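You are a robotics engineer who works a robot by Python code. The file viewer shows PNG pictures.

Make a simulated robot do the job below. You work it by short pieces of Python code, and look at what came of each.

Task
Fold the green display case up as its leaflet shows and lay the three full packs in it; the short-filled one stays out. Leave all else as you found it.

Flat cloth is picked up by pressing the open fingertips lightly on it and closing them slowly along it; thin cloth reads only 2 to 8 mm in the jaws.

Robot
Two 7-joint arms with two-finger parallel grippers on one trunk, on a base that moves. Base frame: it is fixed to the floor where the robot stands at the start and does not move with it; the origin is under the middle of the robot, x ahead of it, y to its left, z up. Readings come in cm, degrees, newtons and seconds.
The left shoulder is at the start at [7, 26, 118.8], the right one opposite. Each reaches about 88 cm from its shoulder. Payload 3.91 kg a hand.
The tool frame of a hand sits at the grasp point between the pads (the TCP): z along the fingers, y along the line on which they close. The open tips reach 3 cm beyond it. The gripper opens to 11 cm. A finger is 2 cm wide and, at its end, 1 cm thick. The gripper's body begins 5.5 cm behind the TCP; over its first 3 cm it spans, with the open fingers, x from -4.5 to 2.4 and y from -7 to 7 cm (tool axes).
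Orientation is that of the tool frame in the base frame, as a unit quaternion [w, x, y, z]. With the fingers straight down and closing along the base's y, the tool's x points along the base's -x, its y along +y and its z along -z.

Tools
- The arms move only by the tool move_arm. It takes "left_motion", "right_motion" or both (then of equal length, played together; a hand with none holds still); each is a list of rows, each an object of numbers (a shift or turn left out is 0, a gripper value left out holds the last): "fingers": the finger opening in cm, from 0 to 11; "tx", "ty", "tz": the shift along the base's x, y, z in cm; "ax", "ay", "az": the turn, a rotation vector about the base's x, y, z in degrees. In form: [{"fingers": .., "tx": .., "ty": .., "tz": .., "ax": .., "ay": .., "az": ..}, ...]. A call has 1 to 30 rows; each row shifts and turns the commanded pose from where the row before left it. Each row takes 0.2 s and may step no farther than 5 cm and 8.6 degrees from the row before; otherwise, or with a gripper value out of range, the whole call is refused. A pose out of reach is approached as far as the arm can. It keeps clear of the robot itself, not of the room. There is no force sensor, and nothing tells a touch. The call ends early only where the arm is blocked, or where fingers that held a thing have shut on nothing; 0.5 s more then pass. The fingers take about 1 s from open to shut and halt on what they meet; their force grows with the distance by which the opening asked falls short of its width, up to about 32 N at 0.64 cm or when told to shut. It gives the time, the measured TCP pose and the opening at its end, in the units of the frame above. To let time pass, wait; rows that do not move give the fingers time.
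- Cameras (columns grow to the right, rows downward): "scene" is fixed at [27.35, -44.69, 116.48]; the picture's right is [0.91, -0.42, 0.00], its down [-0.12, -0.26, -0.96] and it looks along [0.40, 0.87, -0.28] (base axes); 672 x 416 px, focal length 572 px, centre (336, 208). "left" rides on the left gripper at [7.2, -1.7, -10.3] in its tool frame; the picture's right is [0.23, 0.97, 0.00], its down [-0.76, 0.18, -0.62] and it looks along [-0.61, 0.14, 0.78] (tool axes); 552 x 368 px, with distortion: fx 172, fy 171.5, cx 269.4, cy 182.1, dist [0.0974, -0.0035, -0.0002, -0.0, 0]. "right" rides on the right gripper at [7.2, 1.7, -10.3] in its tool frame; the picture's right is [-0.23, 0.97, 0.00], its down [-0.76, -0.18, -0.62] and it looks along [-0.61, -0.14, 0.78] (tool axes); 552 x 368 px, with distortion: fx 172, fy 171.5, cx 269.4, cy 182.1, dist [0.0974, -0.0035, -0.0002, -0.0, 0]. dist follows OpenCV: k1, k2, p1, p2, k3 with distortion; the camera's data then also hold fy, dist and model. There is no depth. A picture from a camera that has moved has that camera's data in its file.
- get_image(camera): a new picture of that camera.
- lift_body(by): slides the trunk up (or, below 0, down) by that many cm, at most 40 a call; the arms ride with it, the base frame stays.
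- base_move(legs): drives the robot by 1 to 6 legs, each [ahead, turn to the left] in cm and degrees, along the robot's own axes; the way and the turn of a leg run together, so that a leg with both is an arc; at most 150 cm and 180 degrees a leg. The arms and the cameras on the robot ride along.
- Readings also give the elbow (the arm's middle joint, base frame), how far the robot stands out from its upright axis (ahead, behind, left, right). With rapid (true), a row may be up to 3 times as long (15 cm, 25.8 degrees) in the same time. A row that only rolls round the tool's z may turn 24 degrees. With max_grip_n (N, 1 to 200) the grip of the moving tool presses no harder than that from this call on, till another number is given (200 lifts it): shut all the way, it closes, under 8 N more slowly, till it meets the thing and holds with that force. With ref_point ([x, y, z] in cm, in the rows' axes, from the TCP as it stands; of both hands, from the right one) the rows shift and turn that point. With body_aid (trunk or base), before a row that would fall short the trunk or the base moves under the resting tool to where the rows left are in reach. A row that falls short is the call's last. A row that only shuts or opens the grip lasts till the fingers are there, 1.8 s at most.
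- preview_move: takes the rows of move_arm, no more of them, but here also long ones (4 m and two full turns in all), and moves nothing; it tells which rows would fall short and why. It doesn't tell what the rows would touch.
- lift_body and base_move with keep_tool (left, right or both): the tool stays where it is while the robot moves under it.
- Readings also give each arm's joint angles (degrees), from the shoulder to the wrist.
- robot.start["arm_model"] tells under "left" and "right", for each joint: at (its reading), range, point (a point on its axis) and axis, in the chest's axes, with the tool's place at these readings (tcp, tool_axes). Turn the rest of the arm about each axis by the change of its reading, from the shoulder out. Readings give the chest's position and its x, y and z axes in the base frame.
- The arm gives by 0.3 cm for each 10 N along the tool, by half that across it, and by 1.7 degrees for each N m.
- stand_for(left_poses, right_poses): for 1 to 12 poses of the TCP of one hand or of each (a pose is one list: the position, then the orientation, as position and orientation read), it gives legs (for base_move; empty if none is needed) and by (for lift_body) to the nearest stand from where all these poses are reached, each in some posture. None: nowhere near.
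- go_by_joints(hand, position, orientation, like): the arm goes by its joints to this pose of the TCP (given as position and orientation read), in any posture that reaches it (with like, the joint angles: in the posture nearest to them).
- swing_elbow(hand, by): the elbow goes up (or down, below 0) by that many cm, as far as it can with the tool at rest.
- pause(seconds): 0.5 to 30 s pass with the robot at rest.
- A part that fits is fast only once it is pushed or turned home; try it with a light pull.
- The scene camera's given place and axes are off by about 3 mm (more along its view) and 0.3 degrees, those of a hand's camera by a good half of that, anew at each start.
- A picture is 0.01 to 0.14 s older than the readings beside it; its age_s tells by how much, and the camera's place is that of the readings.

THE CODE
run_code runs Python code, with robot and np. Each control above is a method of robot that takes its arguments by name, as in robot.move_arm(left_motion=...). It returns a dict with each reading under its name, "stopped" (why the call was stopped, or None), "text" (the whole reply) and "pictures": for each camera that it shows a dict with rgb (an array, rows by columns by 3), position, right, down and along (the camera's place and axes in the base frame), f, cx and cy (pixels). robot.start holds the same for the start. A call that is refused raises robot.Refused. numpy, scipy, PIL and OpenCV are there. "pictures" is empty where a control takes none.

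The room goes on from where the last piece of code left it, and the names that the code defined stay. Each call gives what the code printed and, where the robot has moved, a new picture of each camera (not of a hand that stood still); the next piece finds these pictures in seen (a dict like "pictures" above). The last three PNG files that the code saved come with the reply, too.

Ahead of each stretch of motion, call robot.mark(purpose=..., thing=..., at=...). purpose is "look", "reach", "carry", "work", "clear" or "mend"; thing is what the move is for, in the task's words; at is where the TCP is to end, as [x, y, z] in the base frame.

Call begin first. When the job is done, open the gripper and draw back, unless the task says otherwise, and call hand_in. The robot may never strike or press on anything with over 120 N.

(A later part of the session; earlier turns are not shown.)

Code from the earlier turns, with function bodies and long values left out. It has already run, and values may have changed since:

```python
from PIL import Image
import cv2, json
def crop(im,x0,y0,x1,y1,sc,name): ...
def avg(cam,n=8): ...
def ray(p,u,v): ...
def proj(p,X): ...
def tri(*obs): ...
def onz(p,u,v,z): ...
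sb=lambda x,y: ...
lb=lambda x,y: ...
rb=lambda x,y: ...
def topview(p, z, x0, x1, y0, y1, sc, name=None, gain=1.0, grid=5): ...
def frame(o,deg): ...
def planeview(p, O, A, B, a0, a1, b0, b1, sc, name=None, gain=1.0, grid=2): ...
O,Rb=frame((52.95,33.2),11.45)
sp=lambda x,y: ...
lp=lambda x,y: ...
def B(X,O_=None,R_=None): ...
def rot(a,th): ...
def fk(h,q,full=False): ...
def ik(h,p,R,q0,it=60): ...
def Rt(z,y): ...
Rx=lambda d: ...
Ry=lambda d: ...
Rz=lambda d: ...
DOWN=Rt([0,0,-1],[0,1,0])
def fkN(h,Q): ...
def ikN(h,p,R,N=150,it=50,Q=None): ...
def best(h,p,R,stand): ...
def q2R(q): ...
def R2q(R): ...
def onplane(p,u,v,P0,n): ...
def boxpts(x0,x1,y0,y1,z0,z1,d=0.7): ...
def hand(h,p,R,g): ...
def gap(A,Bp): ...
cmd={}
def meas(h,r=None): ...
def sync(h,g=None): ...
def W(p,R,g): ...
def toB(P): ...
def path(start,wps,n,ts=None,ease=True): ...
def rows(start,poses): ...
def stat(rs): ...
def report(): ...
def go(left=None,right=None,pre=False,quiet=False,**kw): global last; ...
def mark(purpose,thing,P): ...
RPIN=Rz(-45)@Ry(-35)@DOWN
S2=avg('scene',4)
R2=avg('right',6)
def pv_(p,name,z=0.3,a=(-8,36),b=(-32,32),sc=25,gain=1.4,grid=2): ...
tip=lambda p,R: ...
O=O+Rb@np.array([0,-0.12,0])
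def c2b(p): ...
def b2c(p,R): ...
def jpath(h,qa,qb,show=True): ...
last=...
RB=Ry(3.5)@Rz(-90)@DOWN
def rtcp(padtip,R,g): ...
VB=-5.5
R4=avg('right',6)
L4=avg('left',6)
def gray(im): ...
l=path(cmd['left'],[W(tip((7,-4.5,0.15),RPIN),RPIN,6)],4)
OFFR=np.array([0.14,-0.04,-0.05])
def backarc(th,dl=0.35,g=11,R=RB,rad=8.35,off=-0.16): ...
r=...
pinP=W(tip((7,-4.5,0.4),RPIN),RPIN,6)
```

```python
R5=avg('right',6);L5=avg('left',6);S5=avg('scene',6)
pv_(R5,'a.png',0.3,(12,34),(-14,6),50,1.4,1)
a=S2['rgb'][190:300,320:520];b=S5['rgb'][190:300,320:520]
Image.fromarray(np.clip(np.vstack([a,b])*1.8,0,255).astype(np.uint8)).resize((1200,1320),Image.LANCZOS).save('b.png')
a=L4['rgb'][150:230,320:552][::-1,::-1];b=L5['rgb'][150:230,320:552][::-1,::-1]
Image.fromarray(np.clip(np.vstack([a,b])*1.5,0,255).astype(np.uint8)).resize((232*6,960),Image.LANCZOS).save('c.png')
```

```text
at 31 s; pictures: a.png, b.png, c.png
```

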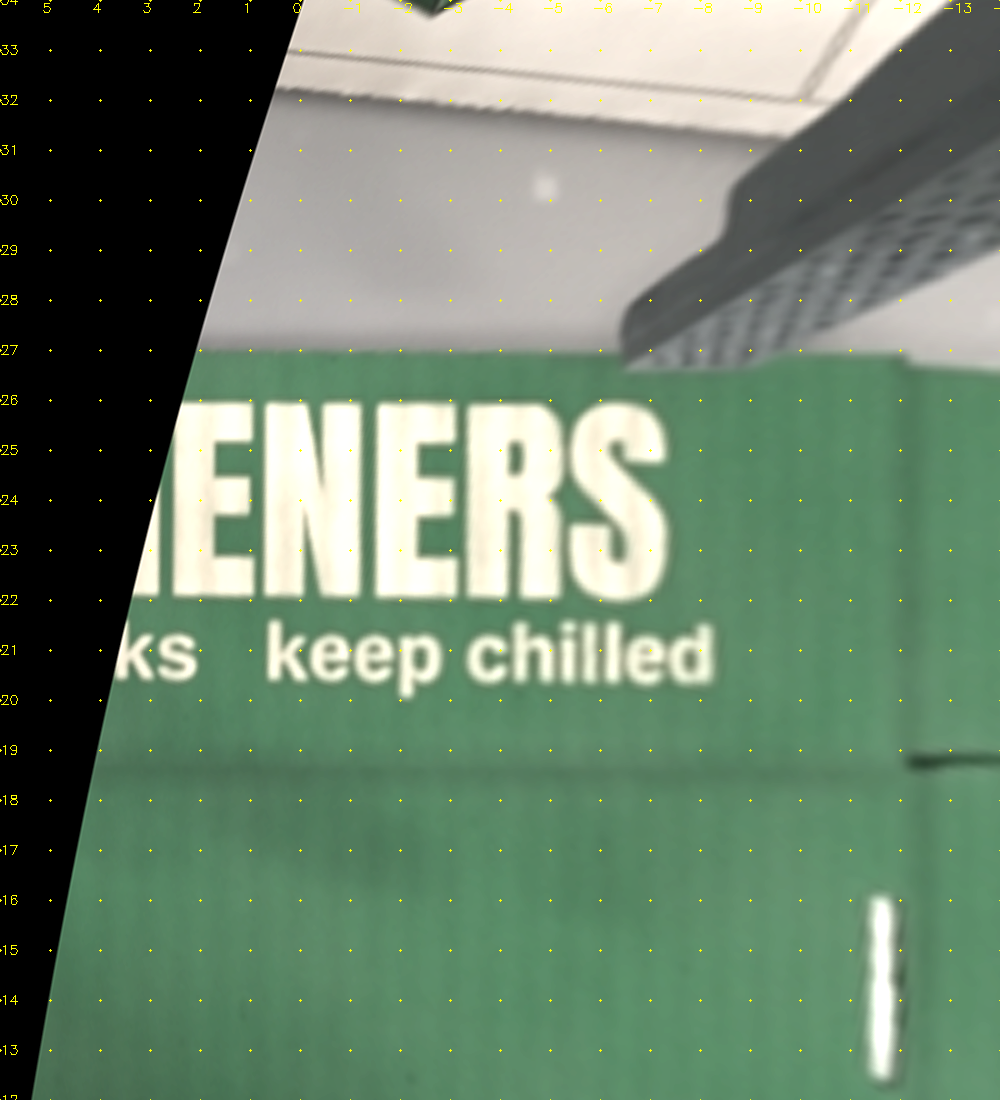

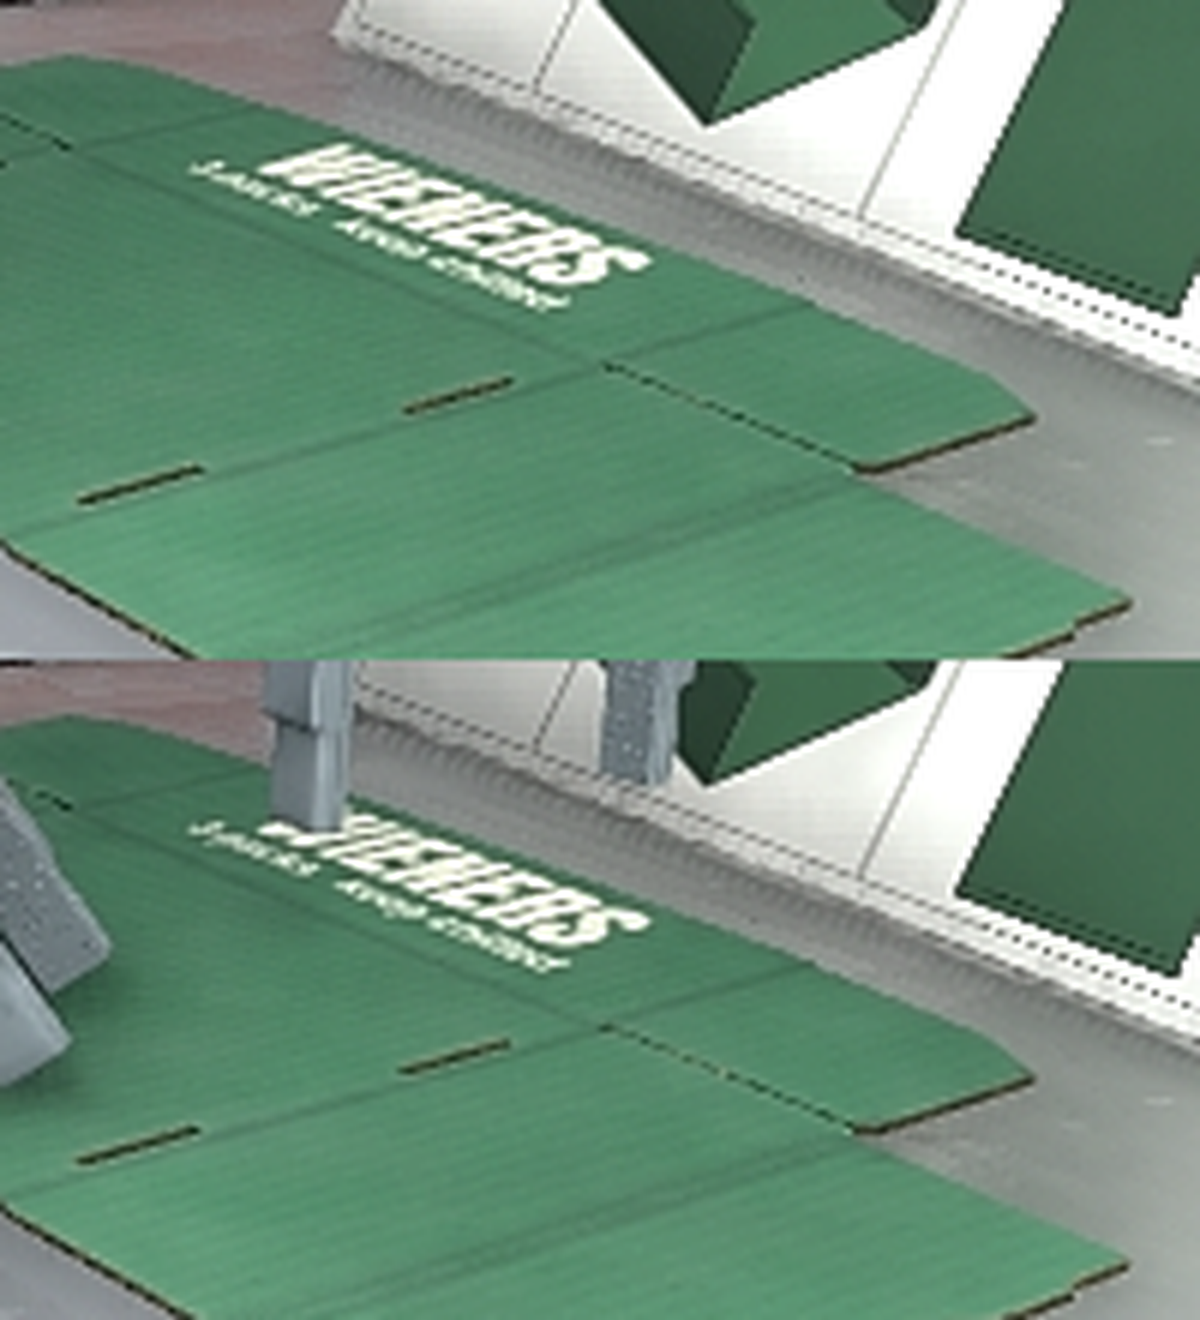

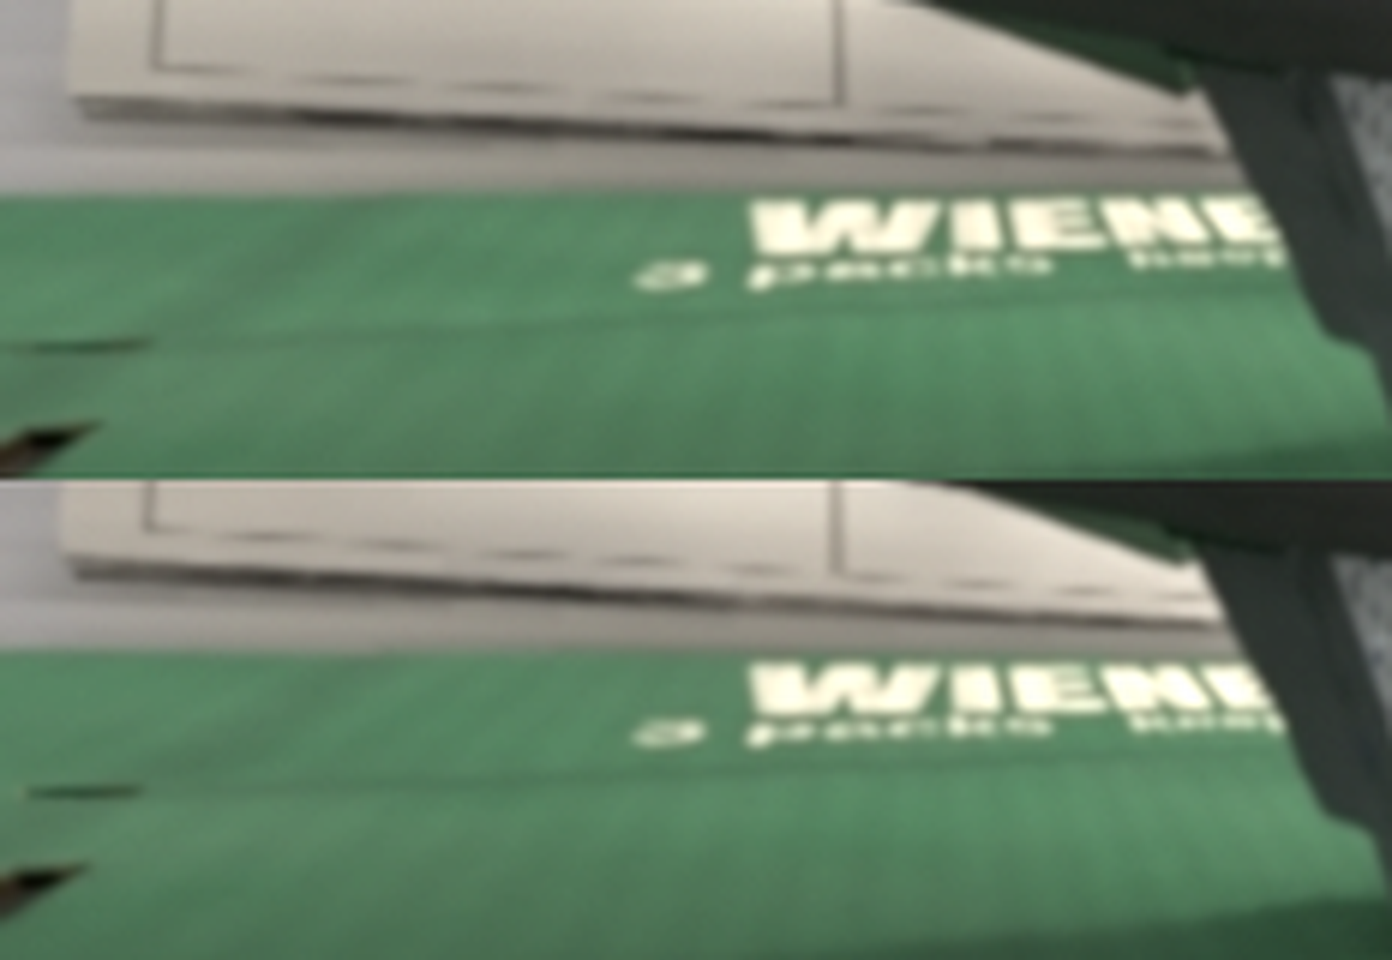

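```python
def padtip(h='right',s=1):
    p,R,g=toB(meas(h));return (p+R@[0,s*g/2,3]).round(2)
def rp(u,z,g=11,R=RB): return W(rtcp(np.array([u,VB,z])-OFFR,R,g),R,g)
r=path(cmd['right'],[rp(27.3,1.5),rp(27.35,0.05)],6)+[rp(27.0,0.0),rp(26.7,0.0),rp(26.45,0.0)]
mark('mend','back wall of the green display case',r[-1])
go(None,r);print(padtip())
R6=avg('right',4);crop(R6['rgb'],290,90,410,200,9,'a.png')
```

```text
t 32.7 stopped None chest z 118.78
left [ 5.69 -3.31  3.2 ] g 6.0 dev [-0.09 -0.03  0.34] [-0.2 -0.1  0. ] [82.9, 10.9, -98.4, 114.7, -61.3, -39.3, 139.0]
right [21.58 -5.48  3.32] g 11.0 dev [ 0.58 -0.02 -0.06] [ 0.2 -0.5  0.1] [97.5, -8.5, -129.4, 49.6, -63.0, 33.7, -117.6]
[26.91 -5.46  0.04]
at 33 s; pictures: scene, right, a.png
```

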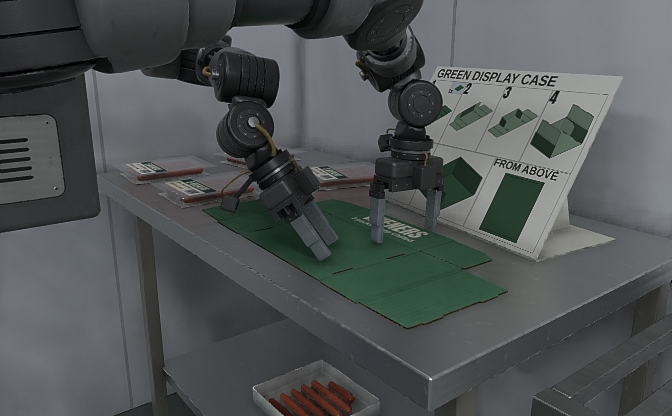

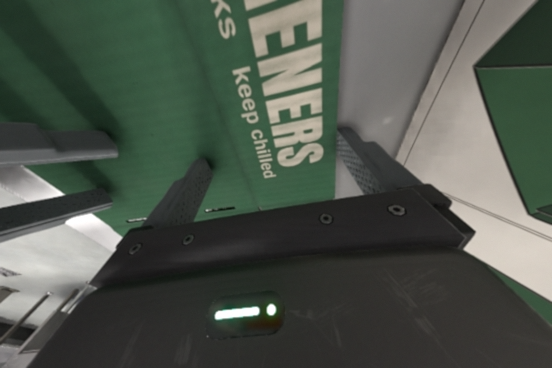

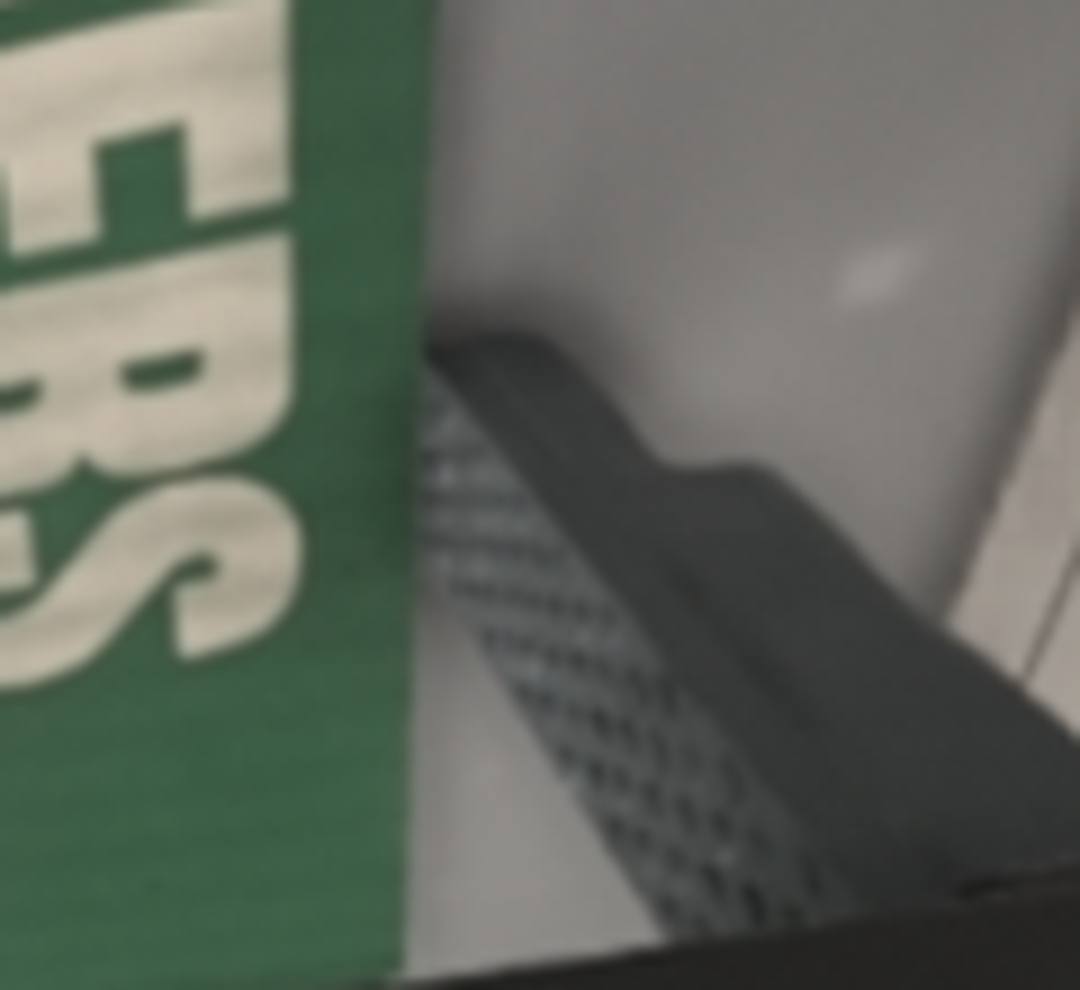

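```python
def barc(th,r_=7.85,g=11,R=RB,off=-0.2,hu=18.6):
    t=np.radians(th);return rp(hu+r_*np.cos(t)-off*np.sin(t),0.2+r_*np.sin(t)+off*np.cos(t),g,R)
r=[barc(t) for t in(1.5,4,7,10)]
mark('work','back wall of the green display case',barc(115))
go(None,r);print(padtip())
def zoomS(x0=300,y0=150,x1=520,y1=300,sc=6,name='s.png',gain=1.8):
    p=avg('scene',4);crop(np.clip(p['rgb']*gain,0,255).astype(np.uint8),x0,y0,x1,y1,sc,name);return p
R7=avg('right',4);crop(R7['rgb'],290,90,410,200,9,'a.png');zoomS();
```

```text
t 33.9 stopped None chest z 118.79
left [ 5.68 -3.31  3.2 ] g 6.0 dev [-0.1  -0.02  0.34] [-0.3 -0.1 -0. ] [82.9, 10.9, -98.4, 114.7, -61.4, -39.2, 139.2]
right [21.46 -5.53  4.66] g 11.0 dev [ 0.54 -0.07 -0.09] [ 0.2 -0.5 -0. ] [99.0, -8.1, -128.6, 51.0, -63.8, 33.9, -117.1]
[26.79 -5.52  1.38]
at 34 s; pictures: scene, right, a.png, s.png
```

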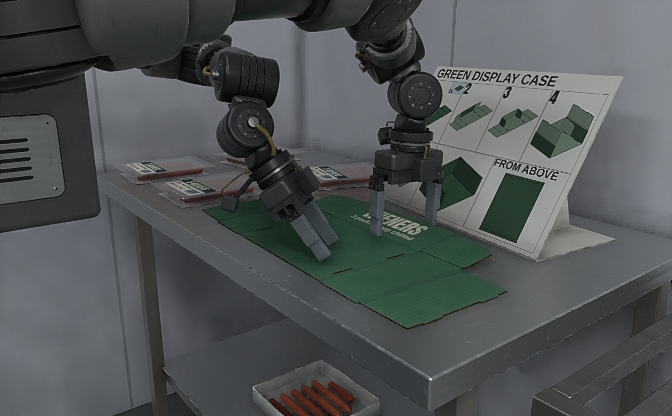

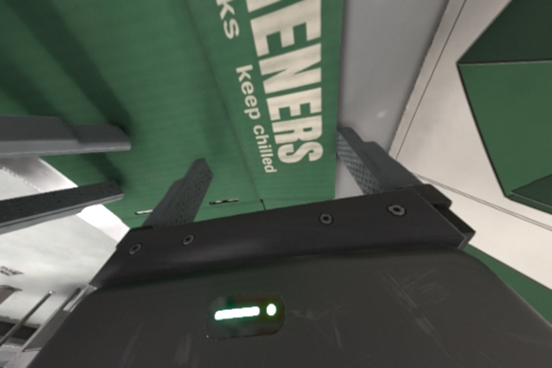

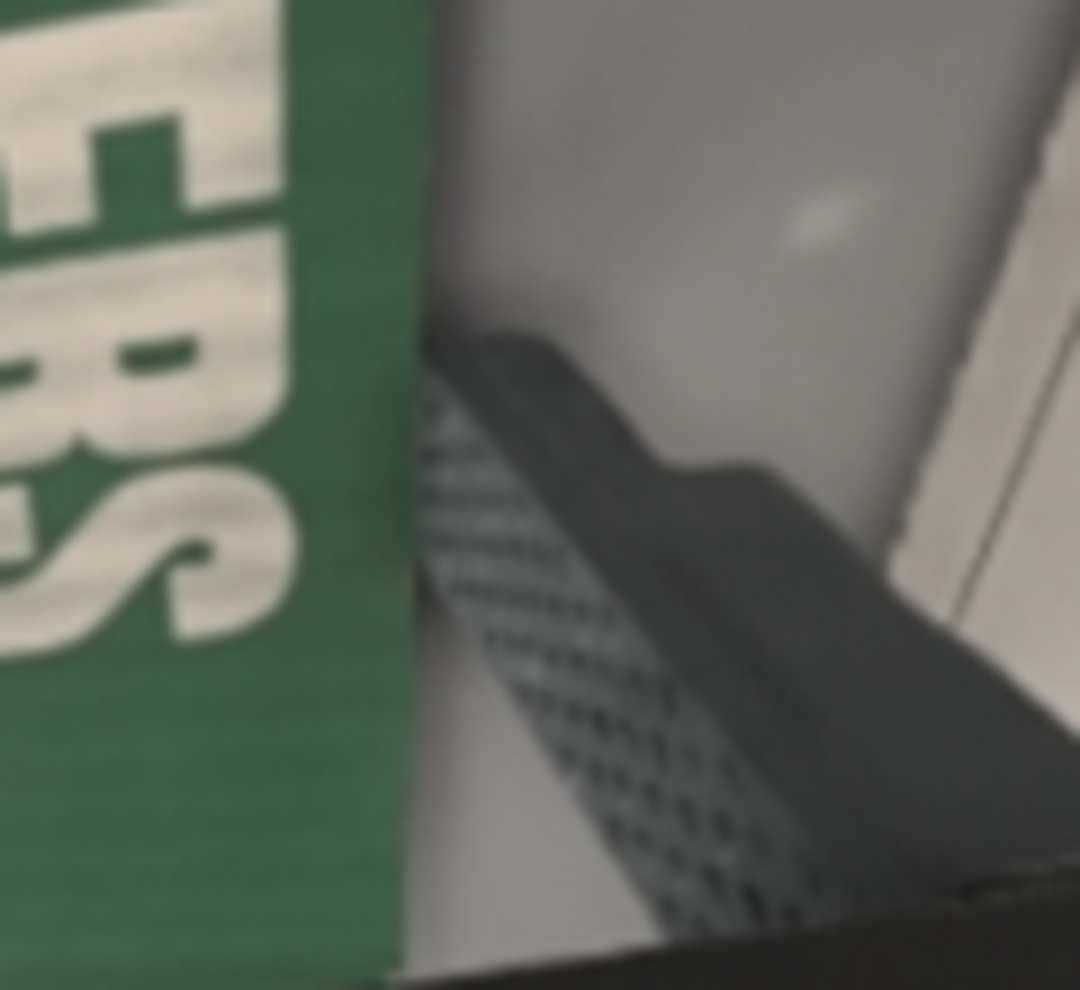

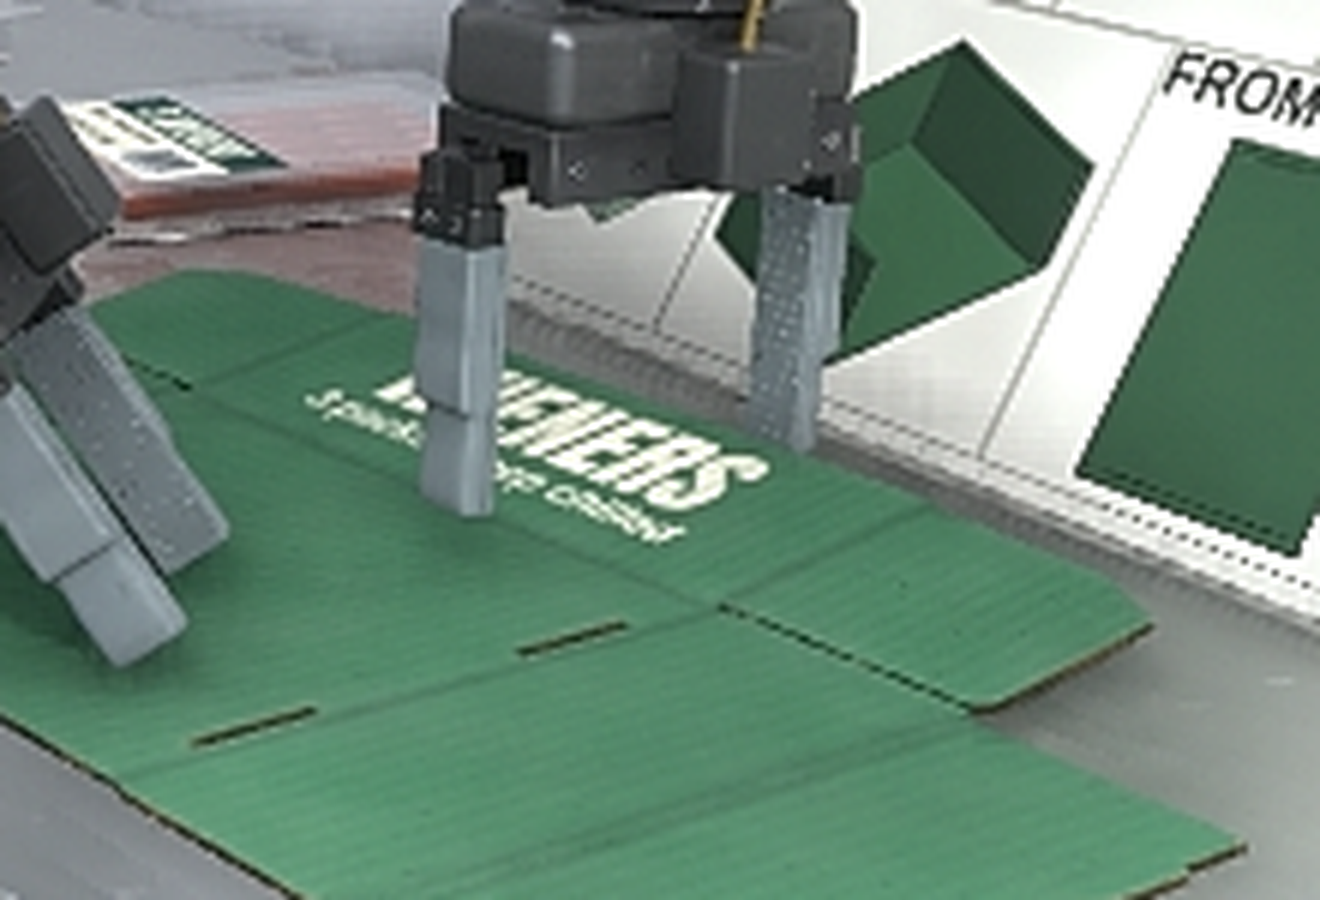

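```python
HL=hand('left',*cmd['left'])
for t in(50,60,70,80,90,100,115): print(t,gap(HL,hand('right',*barc(t))))
r=[barc(t) for t in(14,20,26,32,38,44,50,56,62,68,72)]
if min(gap(HL,hand('right',*P)) for P in r)>1.0:
    go(None,r);print(padtip())
    R7=avg('right',4);crop(R7['rgb'],290,90,410,200,9,'a.png');zoomS();
```

```text
50 4.2
60 3.4
70 2.7
80 2.0
90 1.0
100 0.3
115 0.1
t 36.5 stopped None chest z 118.96
left [ 5.67 -3.3   3.2 ] g 6.0 dev [-0.11 -0.02  0.34] [-0.3 -0.2  0.1] [82.8, 11.0, -98.4, 114.6, -61.2, -39.3, 138.9]
right [15.87 -5.57 10.97] g 11.0 dev [ 0.1  -0.11 -0.01] [ 0.2  0.1 -0. ] [107.2, -0.1, -118.1, 73.3, -68.6, 27.8, -106.8]
[21.17 -5.56  7.63]
at 36 s; pictures: scene, right, a.png, s.png
```

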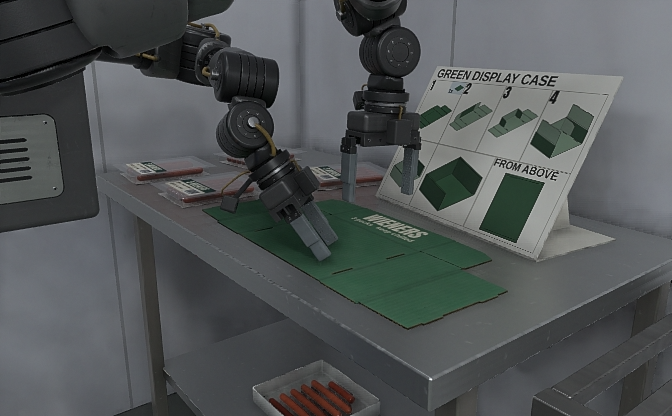

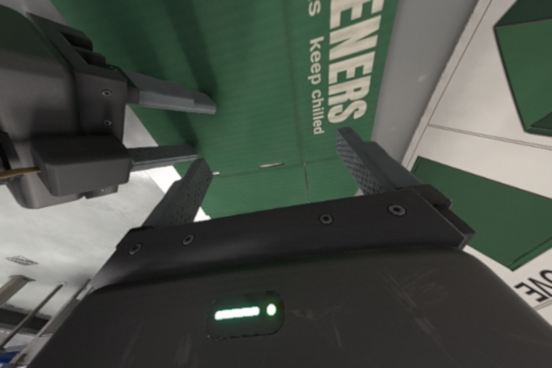

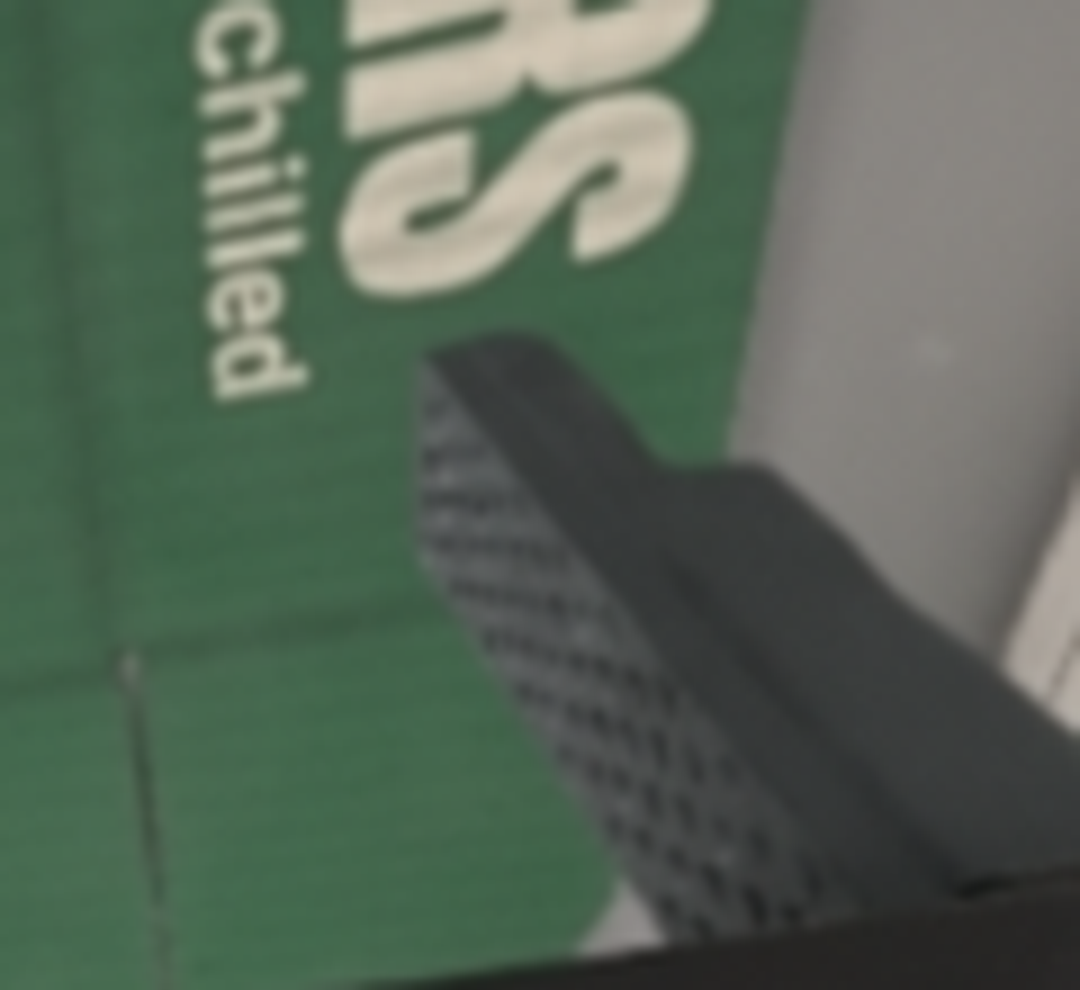

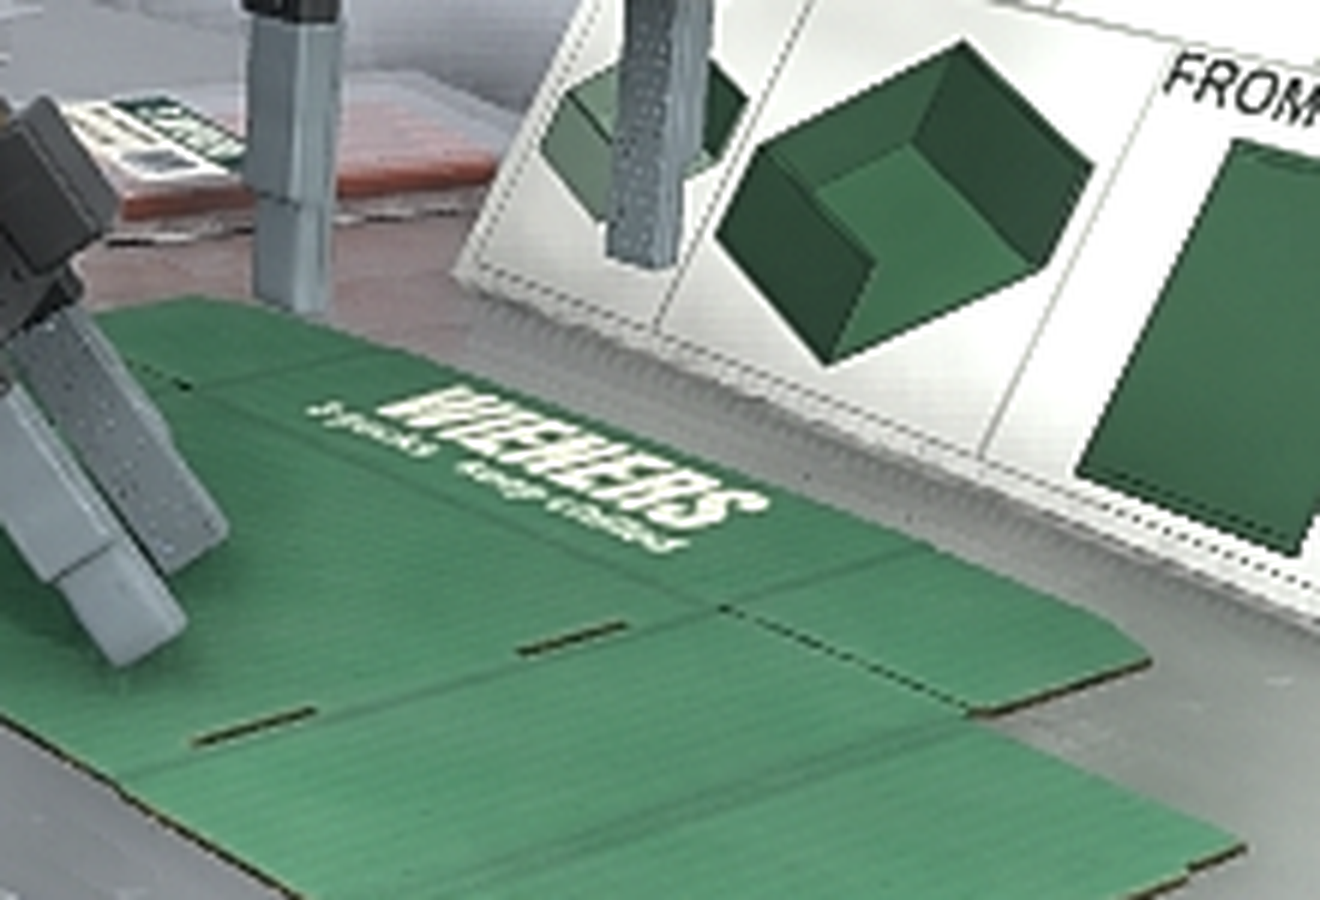

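```python
L8=avg('left',6);S8=avg('scene',6)
print(B(L5['position']),B(L8['position']))
a=L5['rgb'][0:200,100:400];b=L8['rgb'][0:200,100:400]
Image.fromarray(np.clip(np.vstack([a,b])*1.6,0,255).astype(np.uint8)).resize((900,1200),Image.LANCZOS).save('a.png')
a=L5['rgb'][115:185,195:345];b=L8['rgb'][115:185,195:345]
Image.fromarray(np.clip(np.vstack([a,b])*2.2,0,255).astype(np.uint8)).resize((1350,1260),Image.LANCZOS).save('b.png')
a=S5['rgb'][225:285,280:380];b=S8['rgb'][225:285,280:380];c=S2['rgb'][225:285,280:380]
Image.fromarray(np.clip(np.vstack([c,a,b])*2.0,0,255).astype(np.uint8)).resize((800,1440),Image.LANCZOS).save('c.png')
def shift(A,Bm,x0,y0,x1,y1):
    a=A['rgb'][y0:y1,x0:x1].astype(np.float32).mean(2);b=Bm['rgb'][y0:y1,x0:x1].astype(np.float32).mean(2)
    M=np.eye(2,3,dtype=np.float32);cc,M=cv2.findTransformECC(a,b,M,cv2.MOTION_TRANSLATION,(3,100,1e-6),None,1);return M[:,2].round(2),round(cc,2)
print('slot 2->5',shift(S2,S5,328,262,358,278),'5->8',shift(S5,S8,328,262,358,278))
print('finger 5->8',shift(S5,S8,290,200,340,260),'corner',shift(S2,S5,395,315,425,335),shift(S5,S8,395,315,425,335))
```

```text
[-3.93  3.81 92.49] [-4.    3.96 92.49]
slot 2->5 (array([-0.16,  0.1 ], dtype=float32), 0.86) 5->8 (array([-0.28,  0.19], dtype=float32), 0.86)
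finger 5->8 (array([-0.43,  0.16], dtype=float32), 0.97) corner (array([-0.56,  0.33], dtype=float32), 0.89) (array([-1.14, -0.  ], dtype=float32), 0.77)
at 36 s; pictures: a.png, b.png, c.png
```

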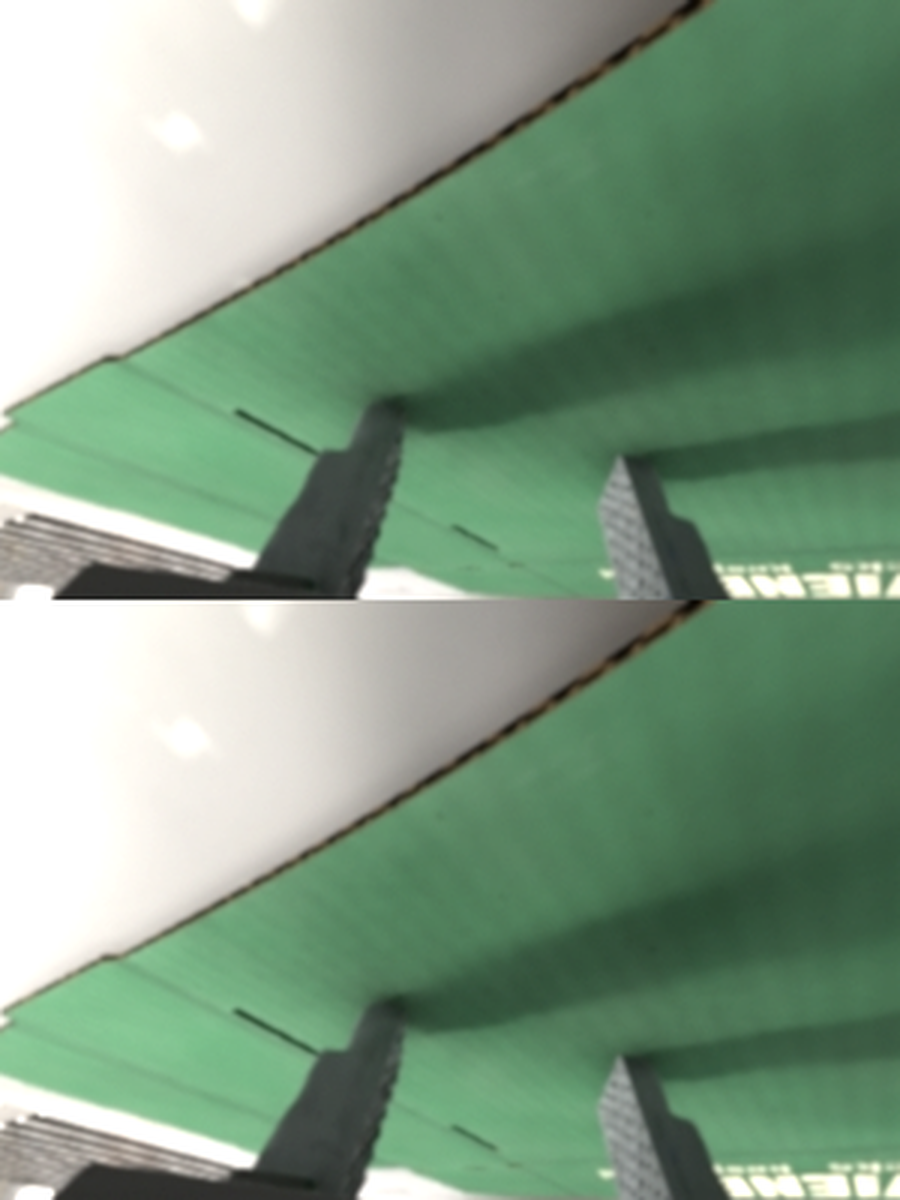

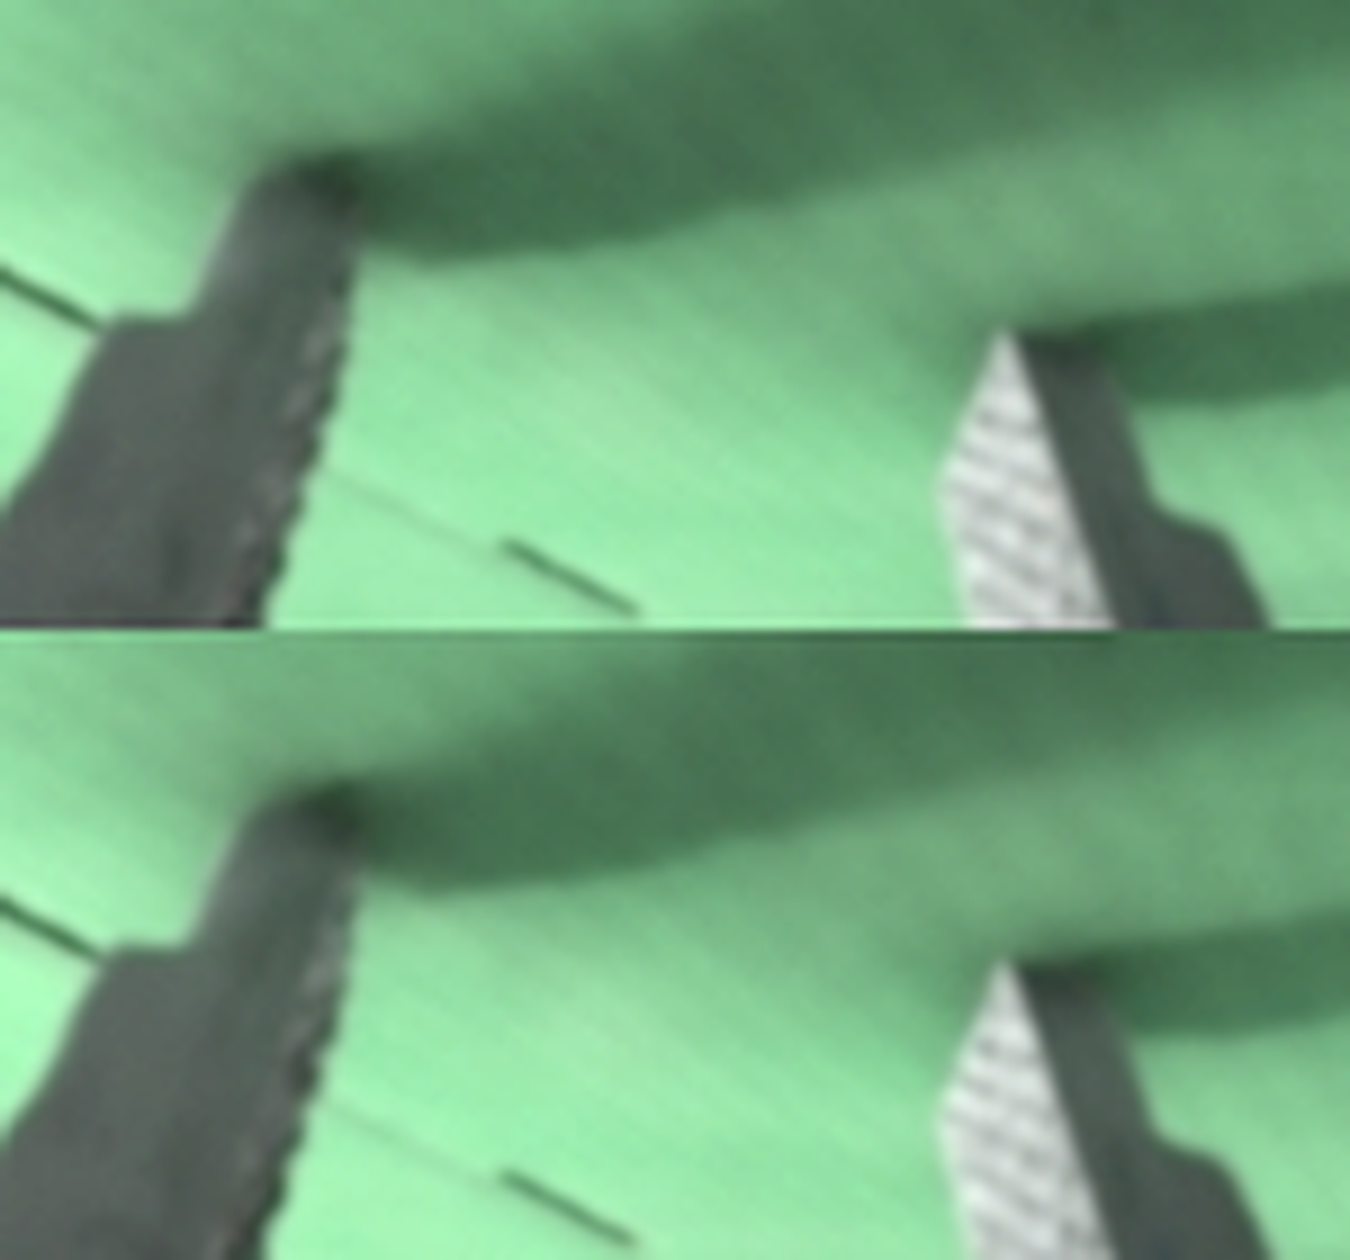

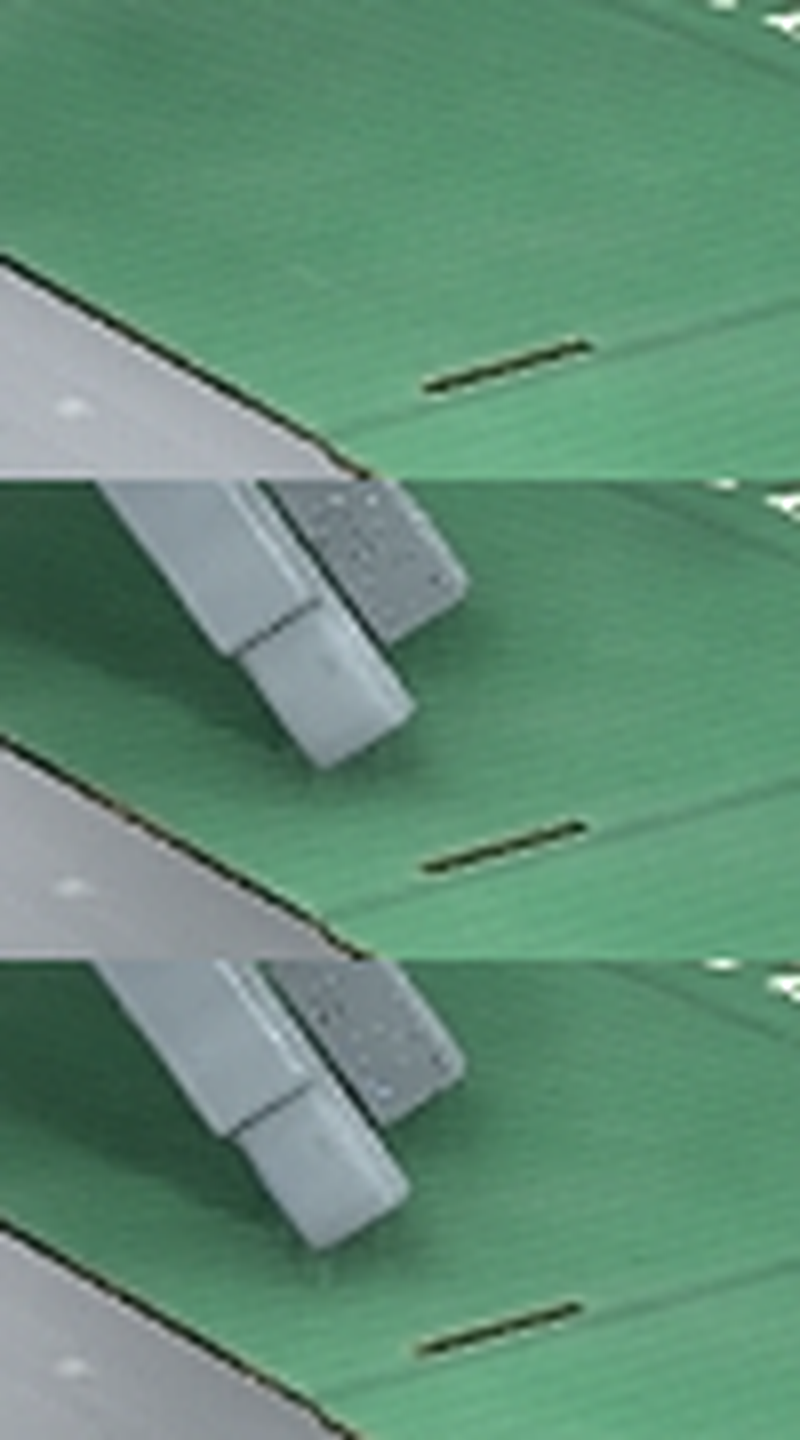

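```python
def camR(p): return np.stack([p['right'],p['down'],p['along']],1)
CAL={}
for h in('left','right'):
    p=robot.start['pictures'][h];P_,R_,_=meas(h,robot.start);CAL[h]=(R_.T@(p['position']-P_),R_.T@camR(p));print(h,CAL[h][0].round(2))
    CAL[h]=(np.array([7.23,-1.72 if h=='left' else 1.72,-10.33]),CAL[h][1])
def tcpcam(h,p):
    R=camR(p)@CAL[h][1].T;return toB((p['position']-R@CAL[h][0],R,0))
for n,p in dict(L4=L4,L5=L5,L8=L8).items(): print(n,tcpcam('left',p)[0].round(2))
for n,p in dict(R4=R4,R5=R5,R6=R6,R7=R7).items():
    P_,R_,_=tcpcam('right',p);print(n,P_.round(2),(P_+R_@[0,5.5,3]).round(2))
def tcpfk(h):
    P_,R_=fk(h,last[h+'_joint angles']);C=np.array(last['chest axes']).T;return toB((C@P_+last['chest position'],C@R_,0))
print(tcpfk('left')[0].round(2),tcpfk('right')[0].round(2));print(last['text'])
pv_(R6,'a.png',0.3,(16,32),(-14,2),70,1.6,1)
```

```text
left [  7.26  -1.78 -10.33]
right [  7.24   1.8  -10.43]
L4 [ 5.75 -3.29  3.69]
L5 [ 5.7  -3.35  3.26]
L8 [ 5.63 -3.2   3.26]
R4 [22.75 -5.63  3.67] [28.05 -5.59  0.34]
R5 [20.35 -5.55  7.43] [25.65 -5.53  4.1 ]
R6 [21.4  -5.63  3.26] [ 2.674e+01 -5.620e+00 -2.000e-02]
R7 [15.88 -5.63 10.99] [21.19 -5.61  7.67]
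[ 5.63 -3.31  3.37] [15.92 -5.5  11.06]
t: 36.5
left_position: [59.19, 30.97, 88.2]
left_orientation: [0.291, 0.274, 0.912, -0.088]
left_finger_gap: 6.0
left_joint angles: [82.8, 11.0, -98.4, 114.6, -61.2, -39.3, 138.9]
left_elbow: [50.2, 63.15, 113.82]
right_position: [69.63, 30.77, 95.97]
right_orientation: [-0.021, 0.633, 0.774, -0.023]
right_finger_gap: 11.0
right_joint angles: [107.2, -0.1, -118.1, 73.3, -68.6, 27.8, -106.8]
right_elbow: [59.3, 10.44, 128.67]
right joints allow a turn about the tool's z of: [280.0, -80.0]
trunk travel left (down, up): [-69.9, 24.1]
robot x, y, heading: [12.65, 24.81, 11.2]
stands out: [64.9, 28.4, 36.8, 32.7]
chest position: [12.11, 24.93, 118.96]
chest axes: [[0.981, 0.194, 0.0012], [-0.194, 0.981, -0.0001], [-0.0012, -0.0002, 1.0]]
at 36 s; pictures: a.png
```

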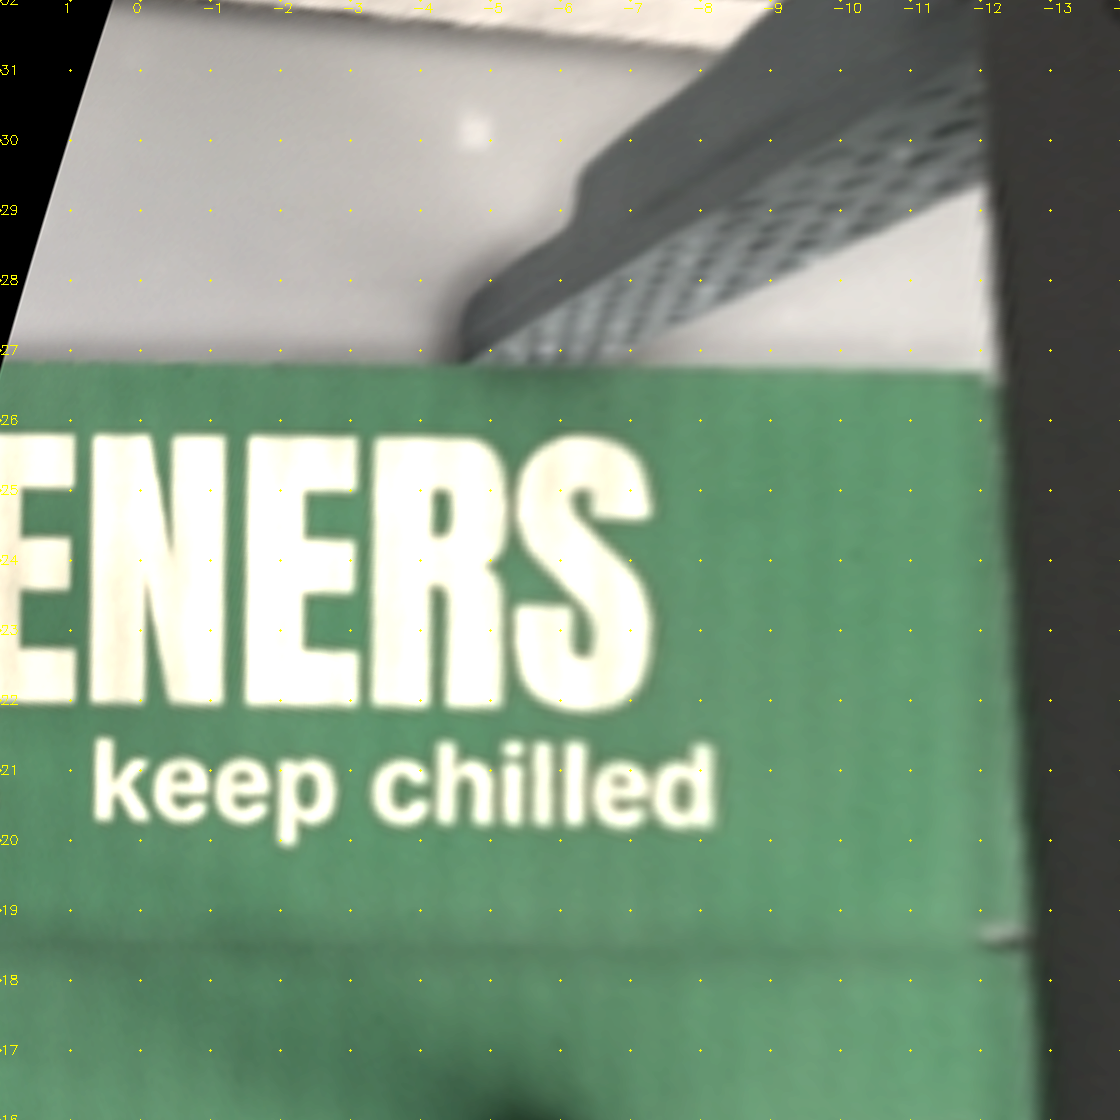

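```python
RB=Ry(3.0)@Rz(-90)@DOWN
def rp(u,z,g=11,R=None):
    R=RB if R is None else R; return W(rtcp(np.array([u,VB,z])-OFFR,R,g),R,g)
def barc(th,r_=7.65,g=11,R=None,off=-0.15,hu=18.45):
    t=np.radians(th);return rp(hu+r_*np.cos(t)-off*np.sin(t),0.15+r_*np.sin(t)+off*np.cos(t),g,R)
def wallang(p,hu=18.5,rng_=np.arange(0,131,1.)):
    # match the print on the back wall against the flat view
    ref=planeview(S2,O+Rb@[18.75,0,0]+[0,0,85.3],Rb[:,0],Rb[:,1],1,8,-9,9,8,None,1,0).astype(float)[...,0];bestv=[]
    for t in rng_:
        A=Rb@[np.cos(np.radians(t)),0,np.sin(np.radians(t))]
        im=planeview(p,O+Rb@[hu,0,0]+[0,0,85.3],A,Rb[:,1],1,8,-9,9,8,None,1,0).astype(float)[...,0]
        bestv.append(np.corrcoef(ref.ravel(),im.ravel())[0,1])
    i=int(np.argmax(bestv));return rng_[i],round(bestv[i],2)
r=path(cmd['right'],[rp(26.8,3),rp(27.25,-0.1)],8)+[rp(27.1,-0.25),rp(26.7,-0.25),rp(26.35,-0.25),rp(26.1,-0.22),rp(26.1,-0.1)]+[barc(t) for t in(1,4,8,12,16,20)]
pinP=W(tip((7,-4.5,0.15),RPIN),RPIN,6)
mark('mend','back wall of the green display case',barc(80))
go([pinP]*len(r),r);shots=[]
def snap():
    s_=robot.get_image(camera='scene')['pictures']['scene'];r_=robot.get_image(camera='right')['pictures']['right']
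    shots.append(np.vstack([cv2.resize(s_['rgb'][150:290,370:510],(420,420),interpolation=cv2.INTER_CUBIC),cv2.resize(r_['rgb'][110:180,305:375],(420,420),interpolation=cv2.INTER_CUBIC)]))
    a=wallang(s_);print('wall',a,padtip());return a[0]
a=snap();cur=20
for nxt in(34,50):
    if a<cur-10: break
    go(None,[barc(t) for t in np.linspace(cur,nxt,4)[1:]]);cur=nxt;a=snap()
Image.fromarray(np.clip(np.hstack(shots)*1.7,0,255).astype(np.uint8)).save('a.png')
```

```text
t 40.6 stopped None chest z 118.96
left [ 5.5  -3.27  3.23] g 5.98 dev [-0.29  0.01  0.62] [-0.3 -0.1 -0. ] [82.8, 10.8, -98.4, 114.8, -61.5, -39.3, 139.3]
right [20.93 -5.56  5.97] g 11.01 dev [ 0.71 -0.1   0.01] [ 0.  -1.2 -0.3] [100.8, -6.2, -126.2, 55.9, -64.3, 31.1, -114.9]
wall (np.float64(18.0), np.float64(0.81)) [26.34 -5.59  2.8 ]
t 41.6 stopped None chest z 118.95
left [ 5.51 -3.27  3.23] g 5.98 dev [-0.28  0.01  0.62] [-0.3 -0.2  0.1] [82.7, 10.9, -98.4, 114.7, -61.2, -39.4, 139.0]
right [19.61 -5.37  7.54] g 11.0 dev [ 0.21  0.09 -0.1 ] [ 0.2 -0.   0.1] [102.9, -4.9, -124.4, 59.7, -65.8, 31.3, -113.7]
wall (np.float64(4.0), np.float64(0.86)) [24.95 -5.35  4.26]
at 42 s; pictures: scene, right, a.png
```

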